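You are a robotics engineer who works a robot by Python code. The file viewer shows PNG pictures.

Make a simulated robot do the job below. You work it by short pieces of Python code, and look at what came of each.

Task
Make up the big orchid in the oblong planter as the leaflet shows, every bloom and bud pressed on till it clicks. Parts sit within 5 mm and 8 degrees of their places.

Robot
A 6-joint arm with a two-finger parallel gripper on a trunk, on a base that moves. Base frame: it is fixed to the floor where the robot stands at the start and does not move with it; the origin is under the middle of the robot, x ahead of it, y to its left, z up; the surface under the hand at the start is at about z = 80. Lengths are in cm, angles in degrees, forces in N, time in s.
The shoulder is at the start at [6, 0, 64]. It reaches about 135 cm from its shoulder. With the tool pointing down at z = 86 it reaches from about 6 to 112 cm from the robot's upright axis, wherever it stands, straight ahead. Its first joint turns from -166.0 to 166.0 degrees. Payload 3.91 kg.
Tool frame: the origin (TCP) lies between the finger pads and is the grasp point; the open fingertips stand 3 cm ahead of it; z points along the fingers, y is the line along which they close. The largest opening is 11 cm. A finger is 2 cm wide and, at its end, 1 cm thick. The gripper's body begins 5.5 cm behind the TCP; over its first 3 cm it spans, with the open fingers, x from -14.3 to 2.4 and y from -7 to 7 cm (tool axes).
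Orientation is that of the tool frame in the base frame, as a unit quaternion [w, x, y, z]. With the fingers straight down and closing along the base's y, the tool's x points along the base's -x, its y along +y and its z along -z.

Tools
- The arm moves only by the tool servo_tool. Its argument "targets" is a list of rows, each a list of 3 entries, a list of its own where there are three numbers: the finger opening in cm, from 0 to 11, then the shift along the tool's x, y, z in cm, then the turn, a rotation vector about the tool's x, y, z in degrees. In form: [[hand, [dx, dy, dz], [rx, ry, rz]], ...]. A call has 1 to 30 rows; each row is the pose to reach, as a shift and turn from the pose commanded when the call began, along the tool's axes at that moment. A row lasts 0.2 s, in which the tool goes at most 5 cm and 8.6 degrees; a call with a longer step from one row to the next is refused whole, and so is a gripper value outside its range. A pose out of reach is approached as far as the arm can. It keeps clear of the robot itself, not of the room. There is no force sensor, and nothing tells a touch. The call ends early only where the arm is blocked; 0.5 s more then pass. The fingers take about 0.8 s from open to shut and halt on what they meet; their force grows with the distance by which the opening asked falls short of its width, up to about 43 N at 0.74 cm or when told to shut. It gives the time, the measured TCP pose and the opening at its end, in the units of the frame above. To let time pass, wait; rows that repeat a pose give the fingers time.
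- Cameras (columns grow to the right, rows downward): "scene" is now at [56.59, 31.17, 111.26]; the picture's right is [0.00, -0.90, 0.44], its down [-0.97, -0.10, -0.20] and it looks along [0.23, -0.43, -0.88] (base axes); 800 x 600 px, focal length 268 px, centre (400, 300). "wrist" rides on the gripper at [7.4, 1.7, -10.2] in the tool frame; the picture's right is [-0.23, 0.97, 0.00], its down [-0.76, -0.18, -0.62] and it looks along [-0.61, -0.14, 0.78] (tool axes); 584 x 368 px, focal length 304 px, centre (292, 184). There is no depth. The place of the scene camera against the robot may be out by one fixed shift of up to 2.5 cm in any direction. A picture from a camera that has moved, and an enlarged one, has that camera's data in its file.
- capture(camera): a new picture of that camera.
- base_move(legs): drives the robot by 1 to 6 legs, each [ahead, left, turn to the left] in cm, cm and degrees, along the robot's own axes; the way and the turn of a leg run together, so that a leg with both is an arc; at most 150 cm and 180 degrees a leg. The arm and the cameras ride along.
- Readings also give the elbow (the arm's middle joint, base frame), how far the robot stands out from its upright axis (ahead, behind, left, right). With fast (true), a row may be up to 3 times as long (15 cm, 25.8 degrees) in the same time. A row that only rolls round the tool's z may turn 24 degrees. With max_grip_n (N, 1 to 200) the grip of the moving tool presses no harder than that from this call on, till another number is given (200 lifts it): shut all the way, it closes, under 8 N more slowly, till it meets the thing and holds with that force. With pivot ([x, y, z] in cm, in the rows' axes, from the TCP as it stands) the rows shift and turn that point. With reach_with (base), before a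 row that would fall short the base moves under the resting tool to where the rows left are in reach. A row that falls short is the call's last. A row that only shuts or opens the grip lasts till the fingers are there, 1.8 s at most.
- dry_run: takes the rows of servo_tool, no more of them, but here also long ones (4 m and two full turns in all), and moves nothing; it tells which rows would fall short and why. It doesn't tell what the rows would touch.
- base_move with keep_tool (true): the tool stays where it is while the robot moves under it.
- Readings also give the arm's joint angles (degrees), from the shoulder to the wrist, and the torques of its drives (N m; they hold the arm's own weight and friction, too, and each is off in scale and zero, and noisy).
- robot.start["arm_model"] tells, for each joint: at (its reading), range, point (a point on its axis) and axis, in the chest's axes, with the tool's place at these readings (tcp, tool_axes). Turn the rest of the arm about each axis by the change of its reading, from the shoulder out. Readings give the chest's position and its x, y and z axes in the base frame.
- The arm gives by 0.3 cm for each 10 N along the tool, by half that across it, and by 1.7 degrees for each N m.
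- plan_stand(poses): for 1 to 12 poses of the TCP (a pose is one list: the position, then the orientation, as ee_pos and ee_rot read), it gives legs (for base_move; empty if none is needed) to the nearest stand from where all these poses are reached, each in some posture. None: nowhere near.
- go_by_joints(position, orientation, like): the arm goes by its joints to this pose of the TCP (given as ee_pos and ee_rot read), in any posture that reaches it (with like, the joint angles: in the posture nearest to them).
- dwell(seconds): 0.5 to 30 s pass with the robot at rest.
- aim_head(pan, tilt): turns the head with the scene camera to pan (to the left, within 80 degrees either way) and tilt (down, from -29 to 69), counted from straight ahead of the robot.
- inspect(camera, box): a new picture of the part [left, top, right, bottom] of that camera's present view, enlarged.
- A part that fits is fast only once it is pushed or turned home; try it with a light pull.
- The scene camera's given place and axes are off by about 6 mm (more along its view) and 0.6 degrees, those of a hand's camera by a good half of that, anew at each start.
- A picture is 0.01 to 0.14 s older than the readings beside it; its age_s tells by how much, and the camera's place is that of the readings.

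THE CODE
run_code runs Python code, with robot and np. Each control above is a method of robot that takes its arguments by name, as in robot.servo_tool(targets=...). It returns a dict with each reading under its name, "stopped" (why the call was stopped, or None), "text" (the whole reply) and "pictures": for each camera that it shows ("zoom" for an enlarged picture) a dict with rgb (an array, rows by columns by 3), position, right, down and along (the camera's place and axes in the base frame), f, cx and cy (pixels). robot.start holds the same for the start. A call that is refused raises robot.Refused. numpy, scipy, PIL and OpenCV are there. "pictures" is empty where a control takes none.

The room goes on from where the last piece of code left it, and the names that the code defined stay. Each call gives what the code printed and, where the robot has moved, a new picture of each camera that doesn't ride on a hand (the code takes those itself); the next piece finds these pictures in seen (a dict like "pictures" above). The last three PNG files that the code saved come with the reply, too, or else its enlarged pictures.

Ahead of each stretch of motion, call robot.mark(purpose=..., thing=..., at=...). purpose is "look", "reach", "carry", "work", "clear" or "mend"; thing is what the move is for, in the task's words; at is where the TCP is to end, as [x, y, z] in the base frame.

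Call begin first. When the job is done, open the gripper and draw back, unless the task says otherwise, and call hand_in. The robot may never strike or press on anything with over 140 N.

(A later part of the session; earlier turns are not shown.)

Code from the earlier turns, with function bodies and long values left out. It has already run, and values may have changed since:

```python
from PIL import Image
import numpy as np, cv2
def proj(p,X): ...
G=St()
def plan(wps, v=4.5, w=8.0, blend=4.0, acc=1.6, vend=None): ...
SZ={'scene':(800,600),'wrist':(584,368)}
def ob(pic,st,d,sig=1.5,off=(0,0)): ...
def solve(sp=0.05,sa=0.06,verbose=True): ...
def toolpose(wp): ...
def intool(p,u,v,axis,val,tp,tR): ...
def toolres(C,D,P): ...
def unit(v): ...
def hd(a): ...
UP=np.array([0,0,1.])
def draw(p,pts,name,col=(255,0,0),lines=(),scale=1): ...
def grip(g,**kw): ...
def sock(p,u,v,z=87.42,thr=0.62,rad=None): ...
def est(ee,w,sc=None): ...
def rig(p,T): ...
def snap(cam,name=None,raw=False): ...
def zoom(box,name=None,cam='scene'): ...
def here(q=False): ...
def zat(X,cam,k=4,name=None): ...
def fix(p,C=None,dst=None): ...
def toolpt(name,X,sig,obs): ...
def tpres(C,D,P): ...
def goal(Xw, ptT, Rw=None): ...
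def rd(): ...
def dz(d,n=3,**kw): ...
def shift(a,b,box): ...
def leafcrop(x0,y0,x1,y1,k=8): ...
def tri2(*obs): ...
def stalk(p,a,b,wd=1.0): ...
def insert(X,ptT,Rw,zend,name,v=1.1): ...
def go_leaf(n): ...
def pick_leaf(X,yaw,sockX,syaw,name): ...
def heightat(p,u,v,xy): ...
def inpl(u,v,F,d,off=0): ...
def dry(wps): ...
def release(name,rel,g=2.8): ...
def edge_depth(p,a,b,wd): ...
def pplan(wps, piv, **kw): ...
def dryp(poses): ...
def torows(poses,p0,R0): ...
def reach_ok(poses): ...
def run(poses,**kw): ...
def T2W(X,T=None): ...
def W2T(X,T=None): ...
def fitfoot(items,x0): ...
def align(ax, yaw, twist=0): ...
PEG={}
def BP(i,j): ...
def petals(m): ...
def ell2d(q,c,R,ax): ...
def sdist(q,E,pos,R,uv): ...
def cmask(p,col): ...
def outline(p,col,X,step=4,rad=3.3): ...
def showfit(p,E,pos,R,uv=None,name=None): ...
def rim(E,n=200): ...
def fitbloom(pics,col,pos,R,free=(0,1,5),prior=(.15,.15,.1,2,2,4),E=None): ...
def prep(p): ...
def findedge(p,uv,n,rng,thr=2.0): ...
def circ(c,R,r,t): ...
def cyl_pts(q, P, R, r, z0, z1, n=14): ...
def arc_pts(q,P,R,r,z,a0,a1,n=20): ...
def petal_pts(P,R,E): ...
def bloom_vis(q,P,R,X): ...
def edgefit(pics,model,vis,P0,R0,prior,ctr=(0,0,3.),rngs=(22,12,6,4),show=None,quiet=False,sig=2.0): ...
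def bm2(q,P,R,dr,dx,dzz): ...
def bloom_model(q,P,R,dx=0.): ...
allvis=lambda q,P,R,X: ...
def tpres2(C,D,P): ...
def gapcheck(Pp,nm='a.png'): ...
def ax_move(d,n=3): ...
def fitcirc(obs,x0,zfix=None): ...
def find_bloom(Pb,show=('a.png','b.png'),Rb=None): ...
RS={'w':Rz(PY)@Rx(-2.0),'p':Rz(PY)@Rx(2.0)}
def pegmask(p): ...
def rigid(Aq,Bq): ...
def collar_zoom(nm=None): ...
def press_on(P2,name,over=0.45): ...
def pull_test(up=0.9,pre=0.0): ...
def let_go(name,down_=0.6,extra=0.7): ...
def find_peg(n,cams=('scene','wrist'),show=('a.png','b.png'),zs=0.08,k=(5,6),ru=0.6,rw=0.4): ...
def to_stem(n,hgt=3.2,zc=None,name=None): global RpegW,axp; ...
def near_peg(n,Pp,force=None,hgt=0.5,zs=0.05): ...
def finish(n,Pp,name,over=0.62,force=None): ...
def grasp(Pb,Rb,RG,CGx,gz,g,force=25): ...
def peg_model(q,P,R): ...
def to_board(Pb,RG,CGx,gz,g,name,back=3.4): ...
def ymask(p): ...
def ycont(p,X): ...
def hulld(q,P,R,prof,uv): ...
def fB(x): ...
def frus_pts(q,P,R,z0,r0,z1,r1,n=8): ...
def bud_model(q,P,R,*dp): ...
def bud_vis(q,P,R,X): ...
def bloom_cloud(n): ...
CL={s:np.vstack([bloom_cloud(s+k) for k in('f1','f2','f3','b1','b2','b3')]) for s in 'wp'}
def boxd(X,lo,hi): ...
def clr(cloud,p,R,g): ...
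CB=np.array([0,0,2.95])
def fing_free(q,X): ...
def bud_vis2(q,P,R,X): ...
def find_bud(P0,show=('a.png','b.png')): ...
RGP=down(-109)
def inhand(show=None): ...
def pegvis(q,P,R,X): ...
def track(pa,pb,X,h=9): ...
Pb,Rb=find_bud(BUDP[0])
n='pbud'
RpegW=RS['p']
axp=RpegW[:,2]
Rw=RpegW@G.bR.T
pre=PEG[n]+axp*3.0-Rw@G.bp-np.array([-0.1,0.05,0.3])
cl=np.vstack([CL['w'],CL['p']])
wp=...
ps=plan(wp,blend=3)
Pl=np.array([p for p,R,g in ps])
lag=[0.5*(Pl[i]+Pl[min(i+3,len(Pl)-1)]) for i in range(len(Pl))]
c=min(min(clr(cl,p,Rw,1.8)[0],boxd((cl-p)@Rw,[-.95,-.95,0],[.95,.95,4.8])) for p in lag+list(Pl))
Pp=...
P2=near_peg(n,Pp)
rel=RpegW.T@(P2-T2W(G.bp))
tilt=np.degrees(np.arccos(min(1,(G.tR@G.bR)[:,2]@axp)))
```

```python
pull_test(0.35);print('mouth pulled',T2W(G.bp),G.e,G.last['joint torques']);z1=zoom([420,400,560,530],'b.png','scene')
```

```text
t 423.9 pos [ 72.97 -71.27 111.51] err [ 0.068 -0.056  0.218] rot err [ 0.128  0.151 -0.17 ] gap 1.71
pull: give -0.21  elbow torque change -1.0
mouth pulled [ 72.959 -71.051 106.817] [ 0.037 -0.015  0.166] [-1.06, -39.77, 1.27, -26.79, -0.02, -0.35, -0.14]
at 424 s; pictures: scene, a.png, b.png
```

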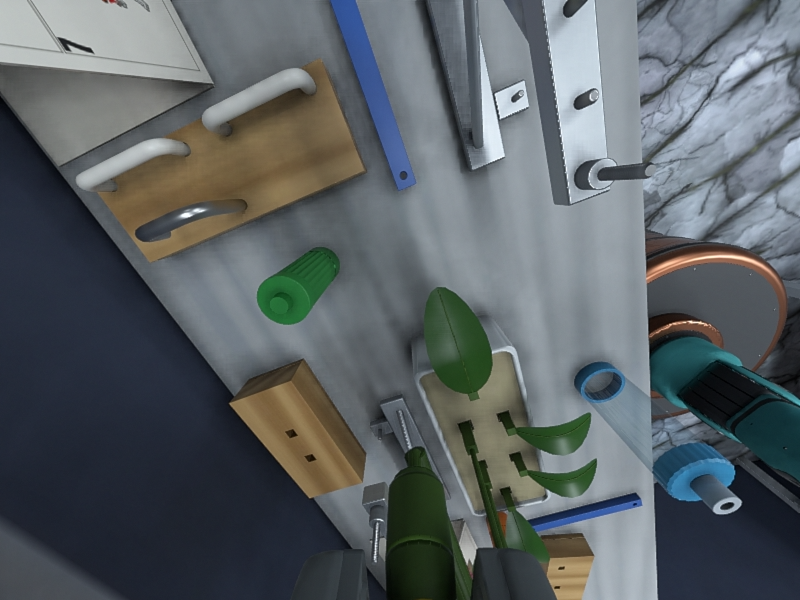

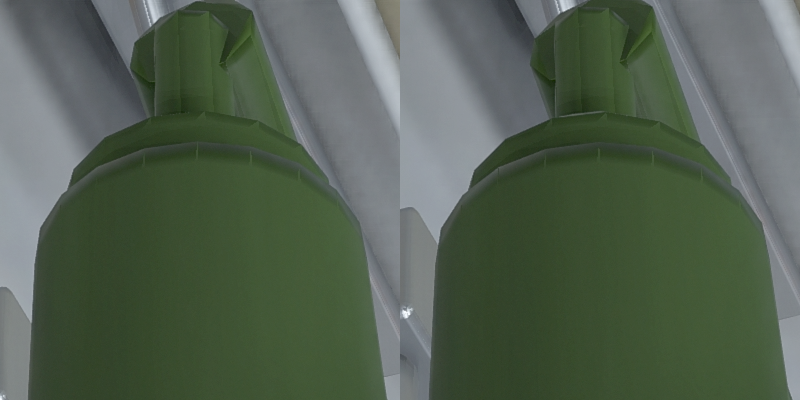

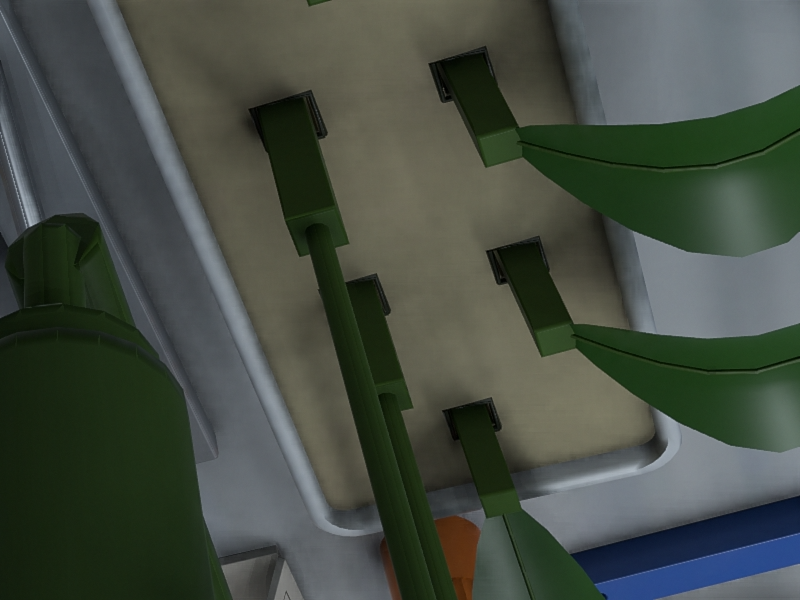

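```python
PEG['pbud']=Pp.copy()
let_go('bud',0.9)
pa=G.p.copy();zt=G.R[:,2].copy();end=np.r_[58,-56,124.]
robot.mark(purpose='clear',thing='orchid',at=list(end))
wp=[(pa-zt*4.5,None,None),(np.r_[70,-70.5,118],None,3.5),(np.r_[62,-62,122.5],None,5),(end,None,5)]
ps=plan(wp,blend=2.0,v=3.5)
print('clr',np.min([clr(cl,p,R,g) for p,R,g in ps],0))
if reach_ok(ps): run(ps);here()
Image.fromarray(G.W['rgb']).save('a.png')
```

```text
t 424.6 pos [ 72.79 -71.36 110.78] err [-0.108 -0.177  0.387] rot err [-0.05   0.011 -0.336] gap 1.71
t 425.3 pos [ 72.98 -71.25 110.72] err [ 0.081 -0.063  0.227] rot err [-0.032  0.172 -0.332] gap 2.4
clr [1.441 7.454]
10 every row is in reach
t 428.4 pos [ 57.71 -56.07 124.38] err [-0.29 -0.07  0.38] rot err [ 0.198  0.064 -0.243] gap 5.01
station 146 tool [ 57.736 -56.039 124.366] off cmd [-0.264 -0.039  0.366] rot [ 0.103  0.063 -0.239]
at 428 s; pictures: scene, a.png
```

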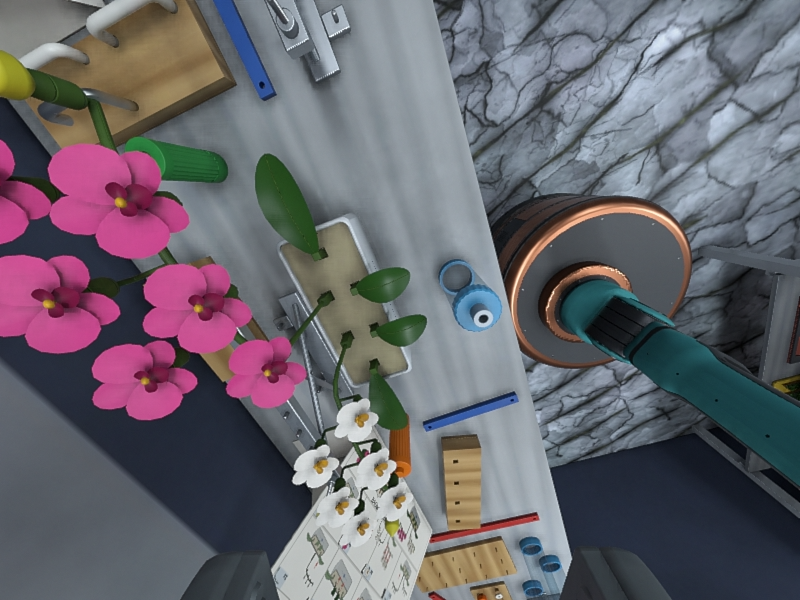

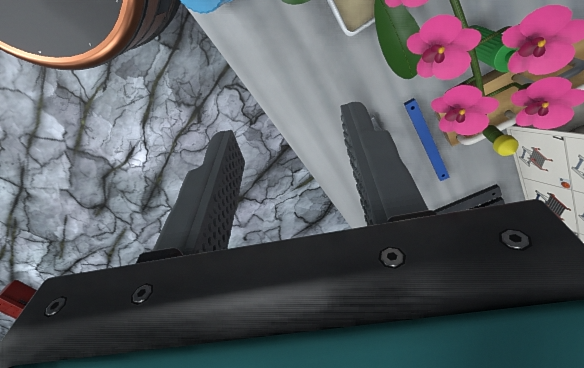

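```python
for n_ in ['pf1','pf2','pf3','pb1','pb2','pb3','wf1','wf2','wf3','wb1','wb2','wb3']:
    R0=RS[n_[0]];P0=PEG[n_]-R0[:,2]*1.15;pics=[]
    for cam,b,k in (('scene',G.S,4 if n_[0]=='p' else 6),('wrist',G.W,4)):
        u,v=proj(fix(b),P0+UP*2.8);w,h=SZ[cam]
        if 0<u<w and 0<v<h: pics.append(zat(P0+UP*2.8,cam,k))
    if not pics: print(n_,'not in view');continue
    P,R,d=edgefit(pics,bloom_model,bloom_vis,P0,R0,(.15,.15,.15,2,2,4,.03),rngs=(16,8,4),quiet=True)
    print(n_,len(pics),'off',(P-P0).round(2),'rot vs stem',d[3:6].round(1))
for n_ in('pbud','wbud'):
    R0=RS[n_[0]];P0=PEG[n_]-R0[:,2]*1.15
    pics=[zat(P0+UP*2,'scene',4 if n_=='pbud' else 6)]+([zat(P0+UP*2,'wrist',6)] if n_=='pbud' else [])
    P,R,d=edgefit(pics,bud_model,bud_vis,P0,R0,(.15,.15,.15,2,2,.01),rngs=(16,8,4),quiet=True);print(n_,(P-P0).round(2),d[3:6].round(1))
z1=zoom([240,200,460,400],'a.png','scene');z2=zoom([270,385,470,560],'b.png','scene');z3=zoom([400,0,584,170],'c.png','wrist')
```

```text
pf1 1 off [-0.   -0.13  0.12] rot vs stem [-0.   0.2 -0.4]
pf2 2 off [-0.26  0.    0.07] rot vs stem [-0.3  0.3 -0.3]
pf3 2 off [-0.12  0.01  0.06] rot vs stem [-0.2  0.4 -0.3]
pb1 1 off [-0.27  0.03  0.14] rot vs stem [0.2 0.6 0.5]
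pb2 2 off [-0.26 -0.01 -0.03] rot vs stem [-0.2  0.   0.3]
pb3 1 off [-0.08 -0.    0.04] rot vs stem [-0.2 -0.1 -0.2]
wf1 1 off [-0.24 -0.09  0.19] rot vs stem [ 0.  -0.   0.2]
wf2 1 off [-0.18 -0.15  0.07] rot vs stem [ 0.4  0.2 -0.2]
wf3 1 off [-0.32 -0.74  0.48] rot vs stem [-0.4 -0.2 -0.7]
wb1 1 off [-0.12  0.    0.15] rot vs stem [ 0.2  0.3 -0.2]
wb2 1 off [-0.14 -0.11  0.14] rot vs stem [0.4 0.3 0.6]
wb3 1 off [-0.08 -0.04  0.13] rot vs stem [ 0.4  0.  -0.3]
pbud [-0.1   0.07  0.  ] [-0.5 -0.1 -0. ]
wbud [-0.04 -0.15  0.05] [-2.4  0.6 -0. ]
at 428 s; pictures: a.png, b.png, c.png
```

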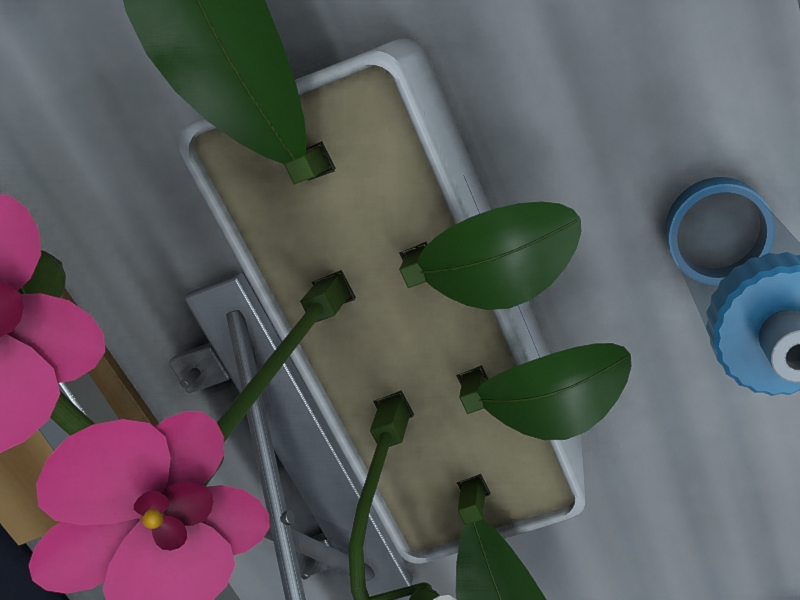

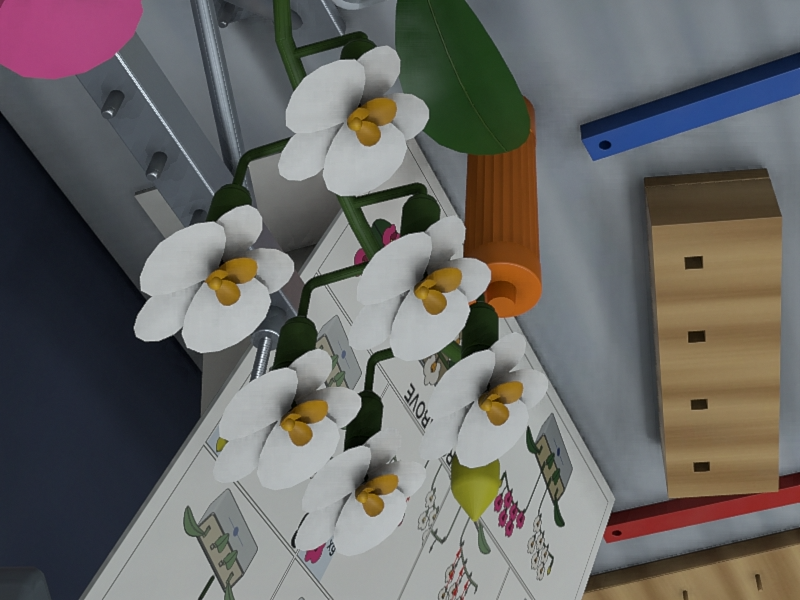

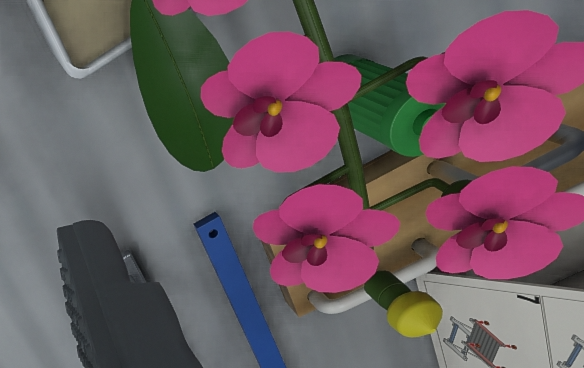

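```python
n_='wf3';R0=RS['w'];P0=PEG[n_]-R0[:,2]*1.15+np.array([-0.12,0,0.05])
p=zat(P0+UP*2.8,'scene',8)
P,R,d=edgefit([p],bloom_model,bloom_vis,P0,R0,(.04,.04,.02,.5,.5,2,.01),rngs=(10,6,4),show=['a.png']);print((P-P0).round(2),d[3:6].round(1))
print('gap',G.last['finger_gap'],'tool',G.tp)
```

```text
fit [-0.006 -0.013  0.004  0.533 -0.05  -0.304  0.056] n [(102, 130)] med px 0.7
[-0.    0.01  0.  ] [ 0.5 -0.  -0.3]
gap 5.01 tool [ 57.736 -56.039 124.366]
at 428 s; pictures: a.png
```

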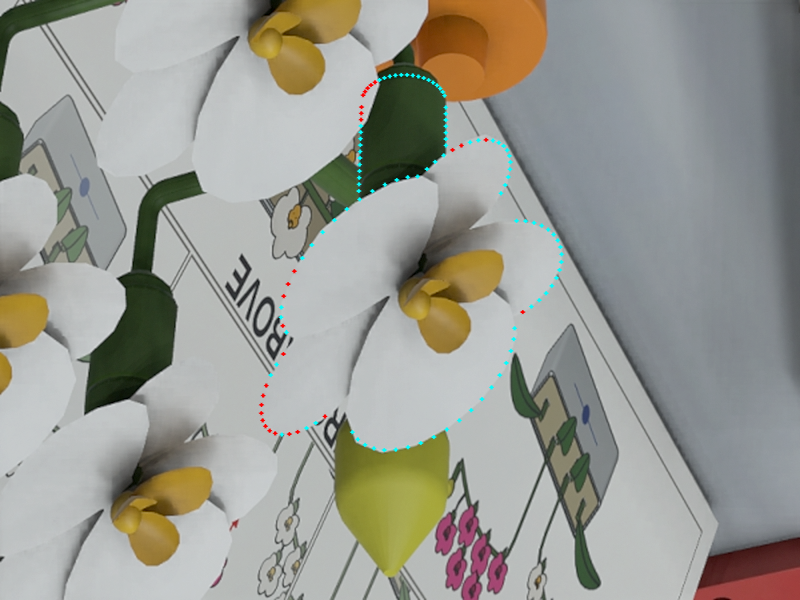

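Request:
hand_in()

```text
Handed in.
```

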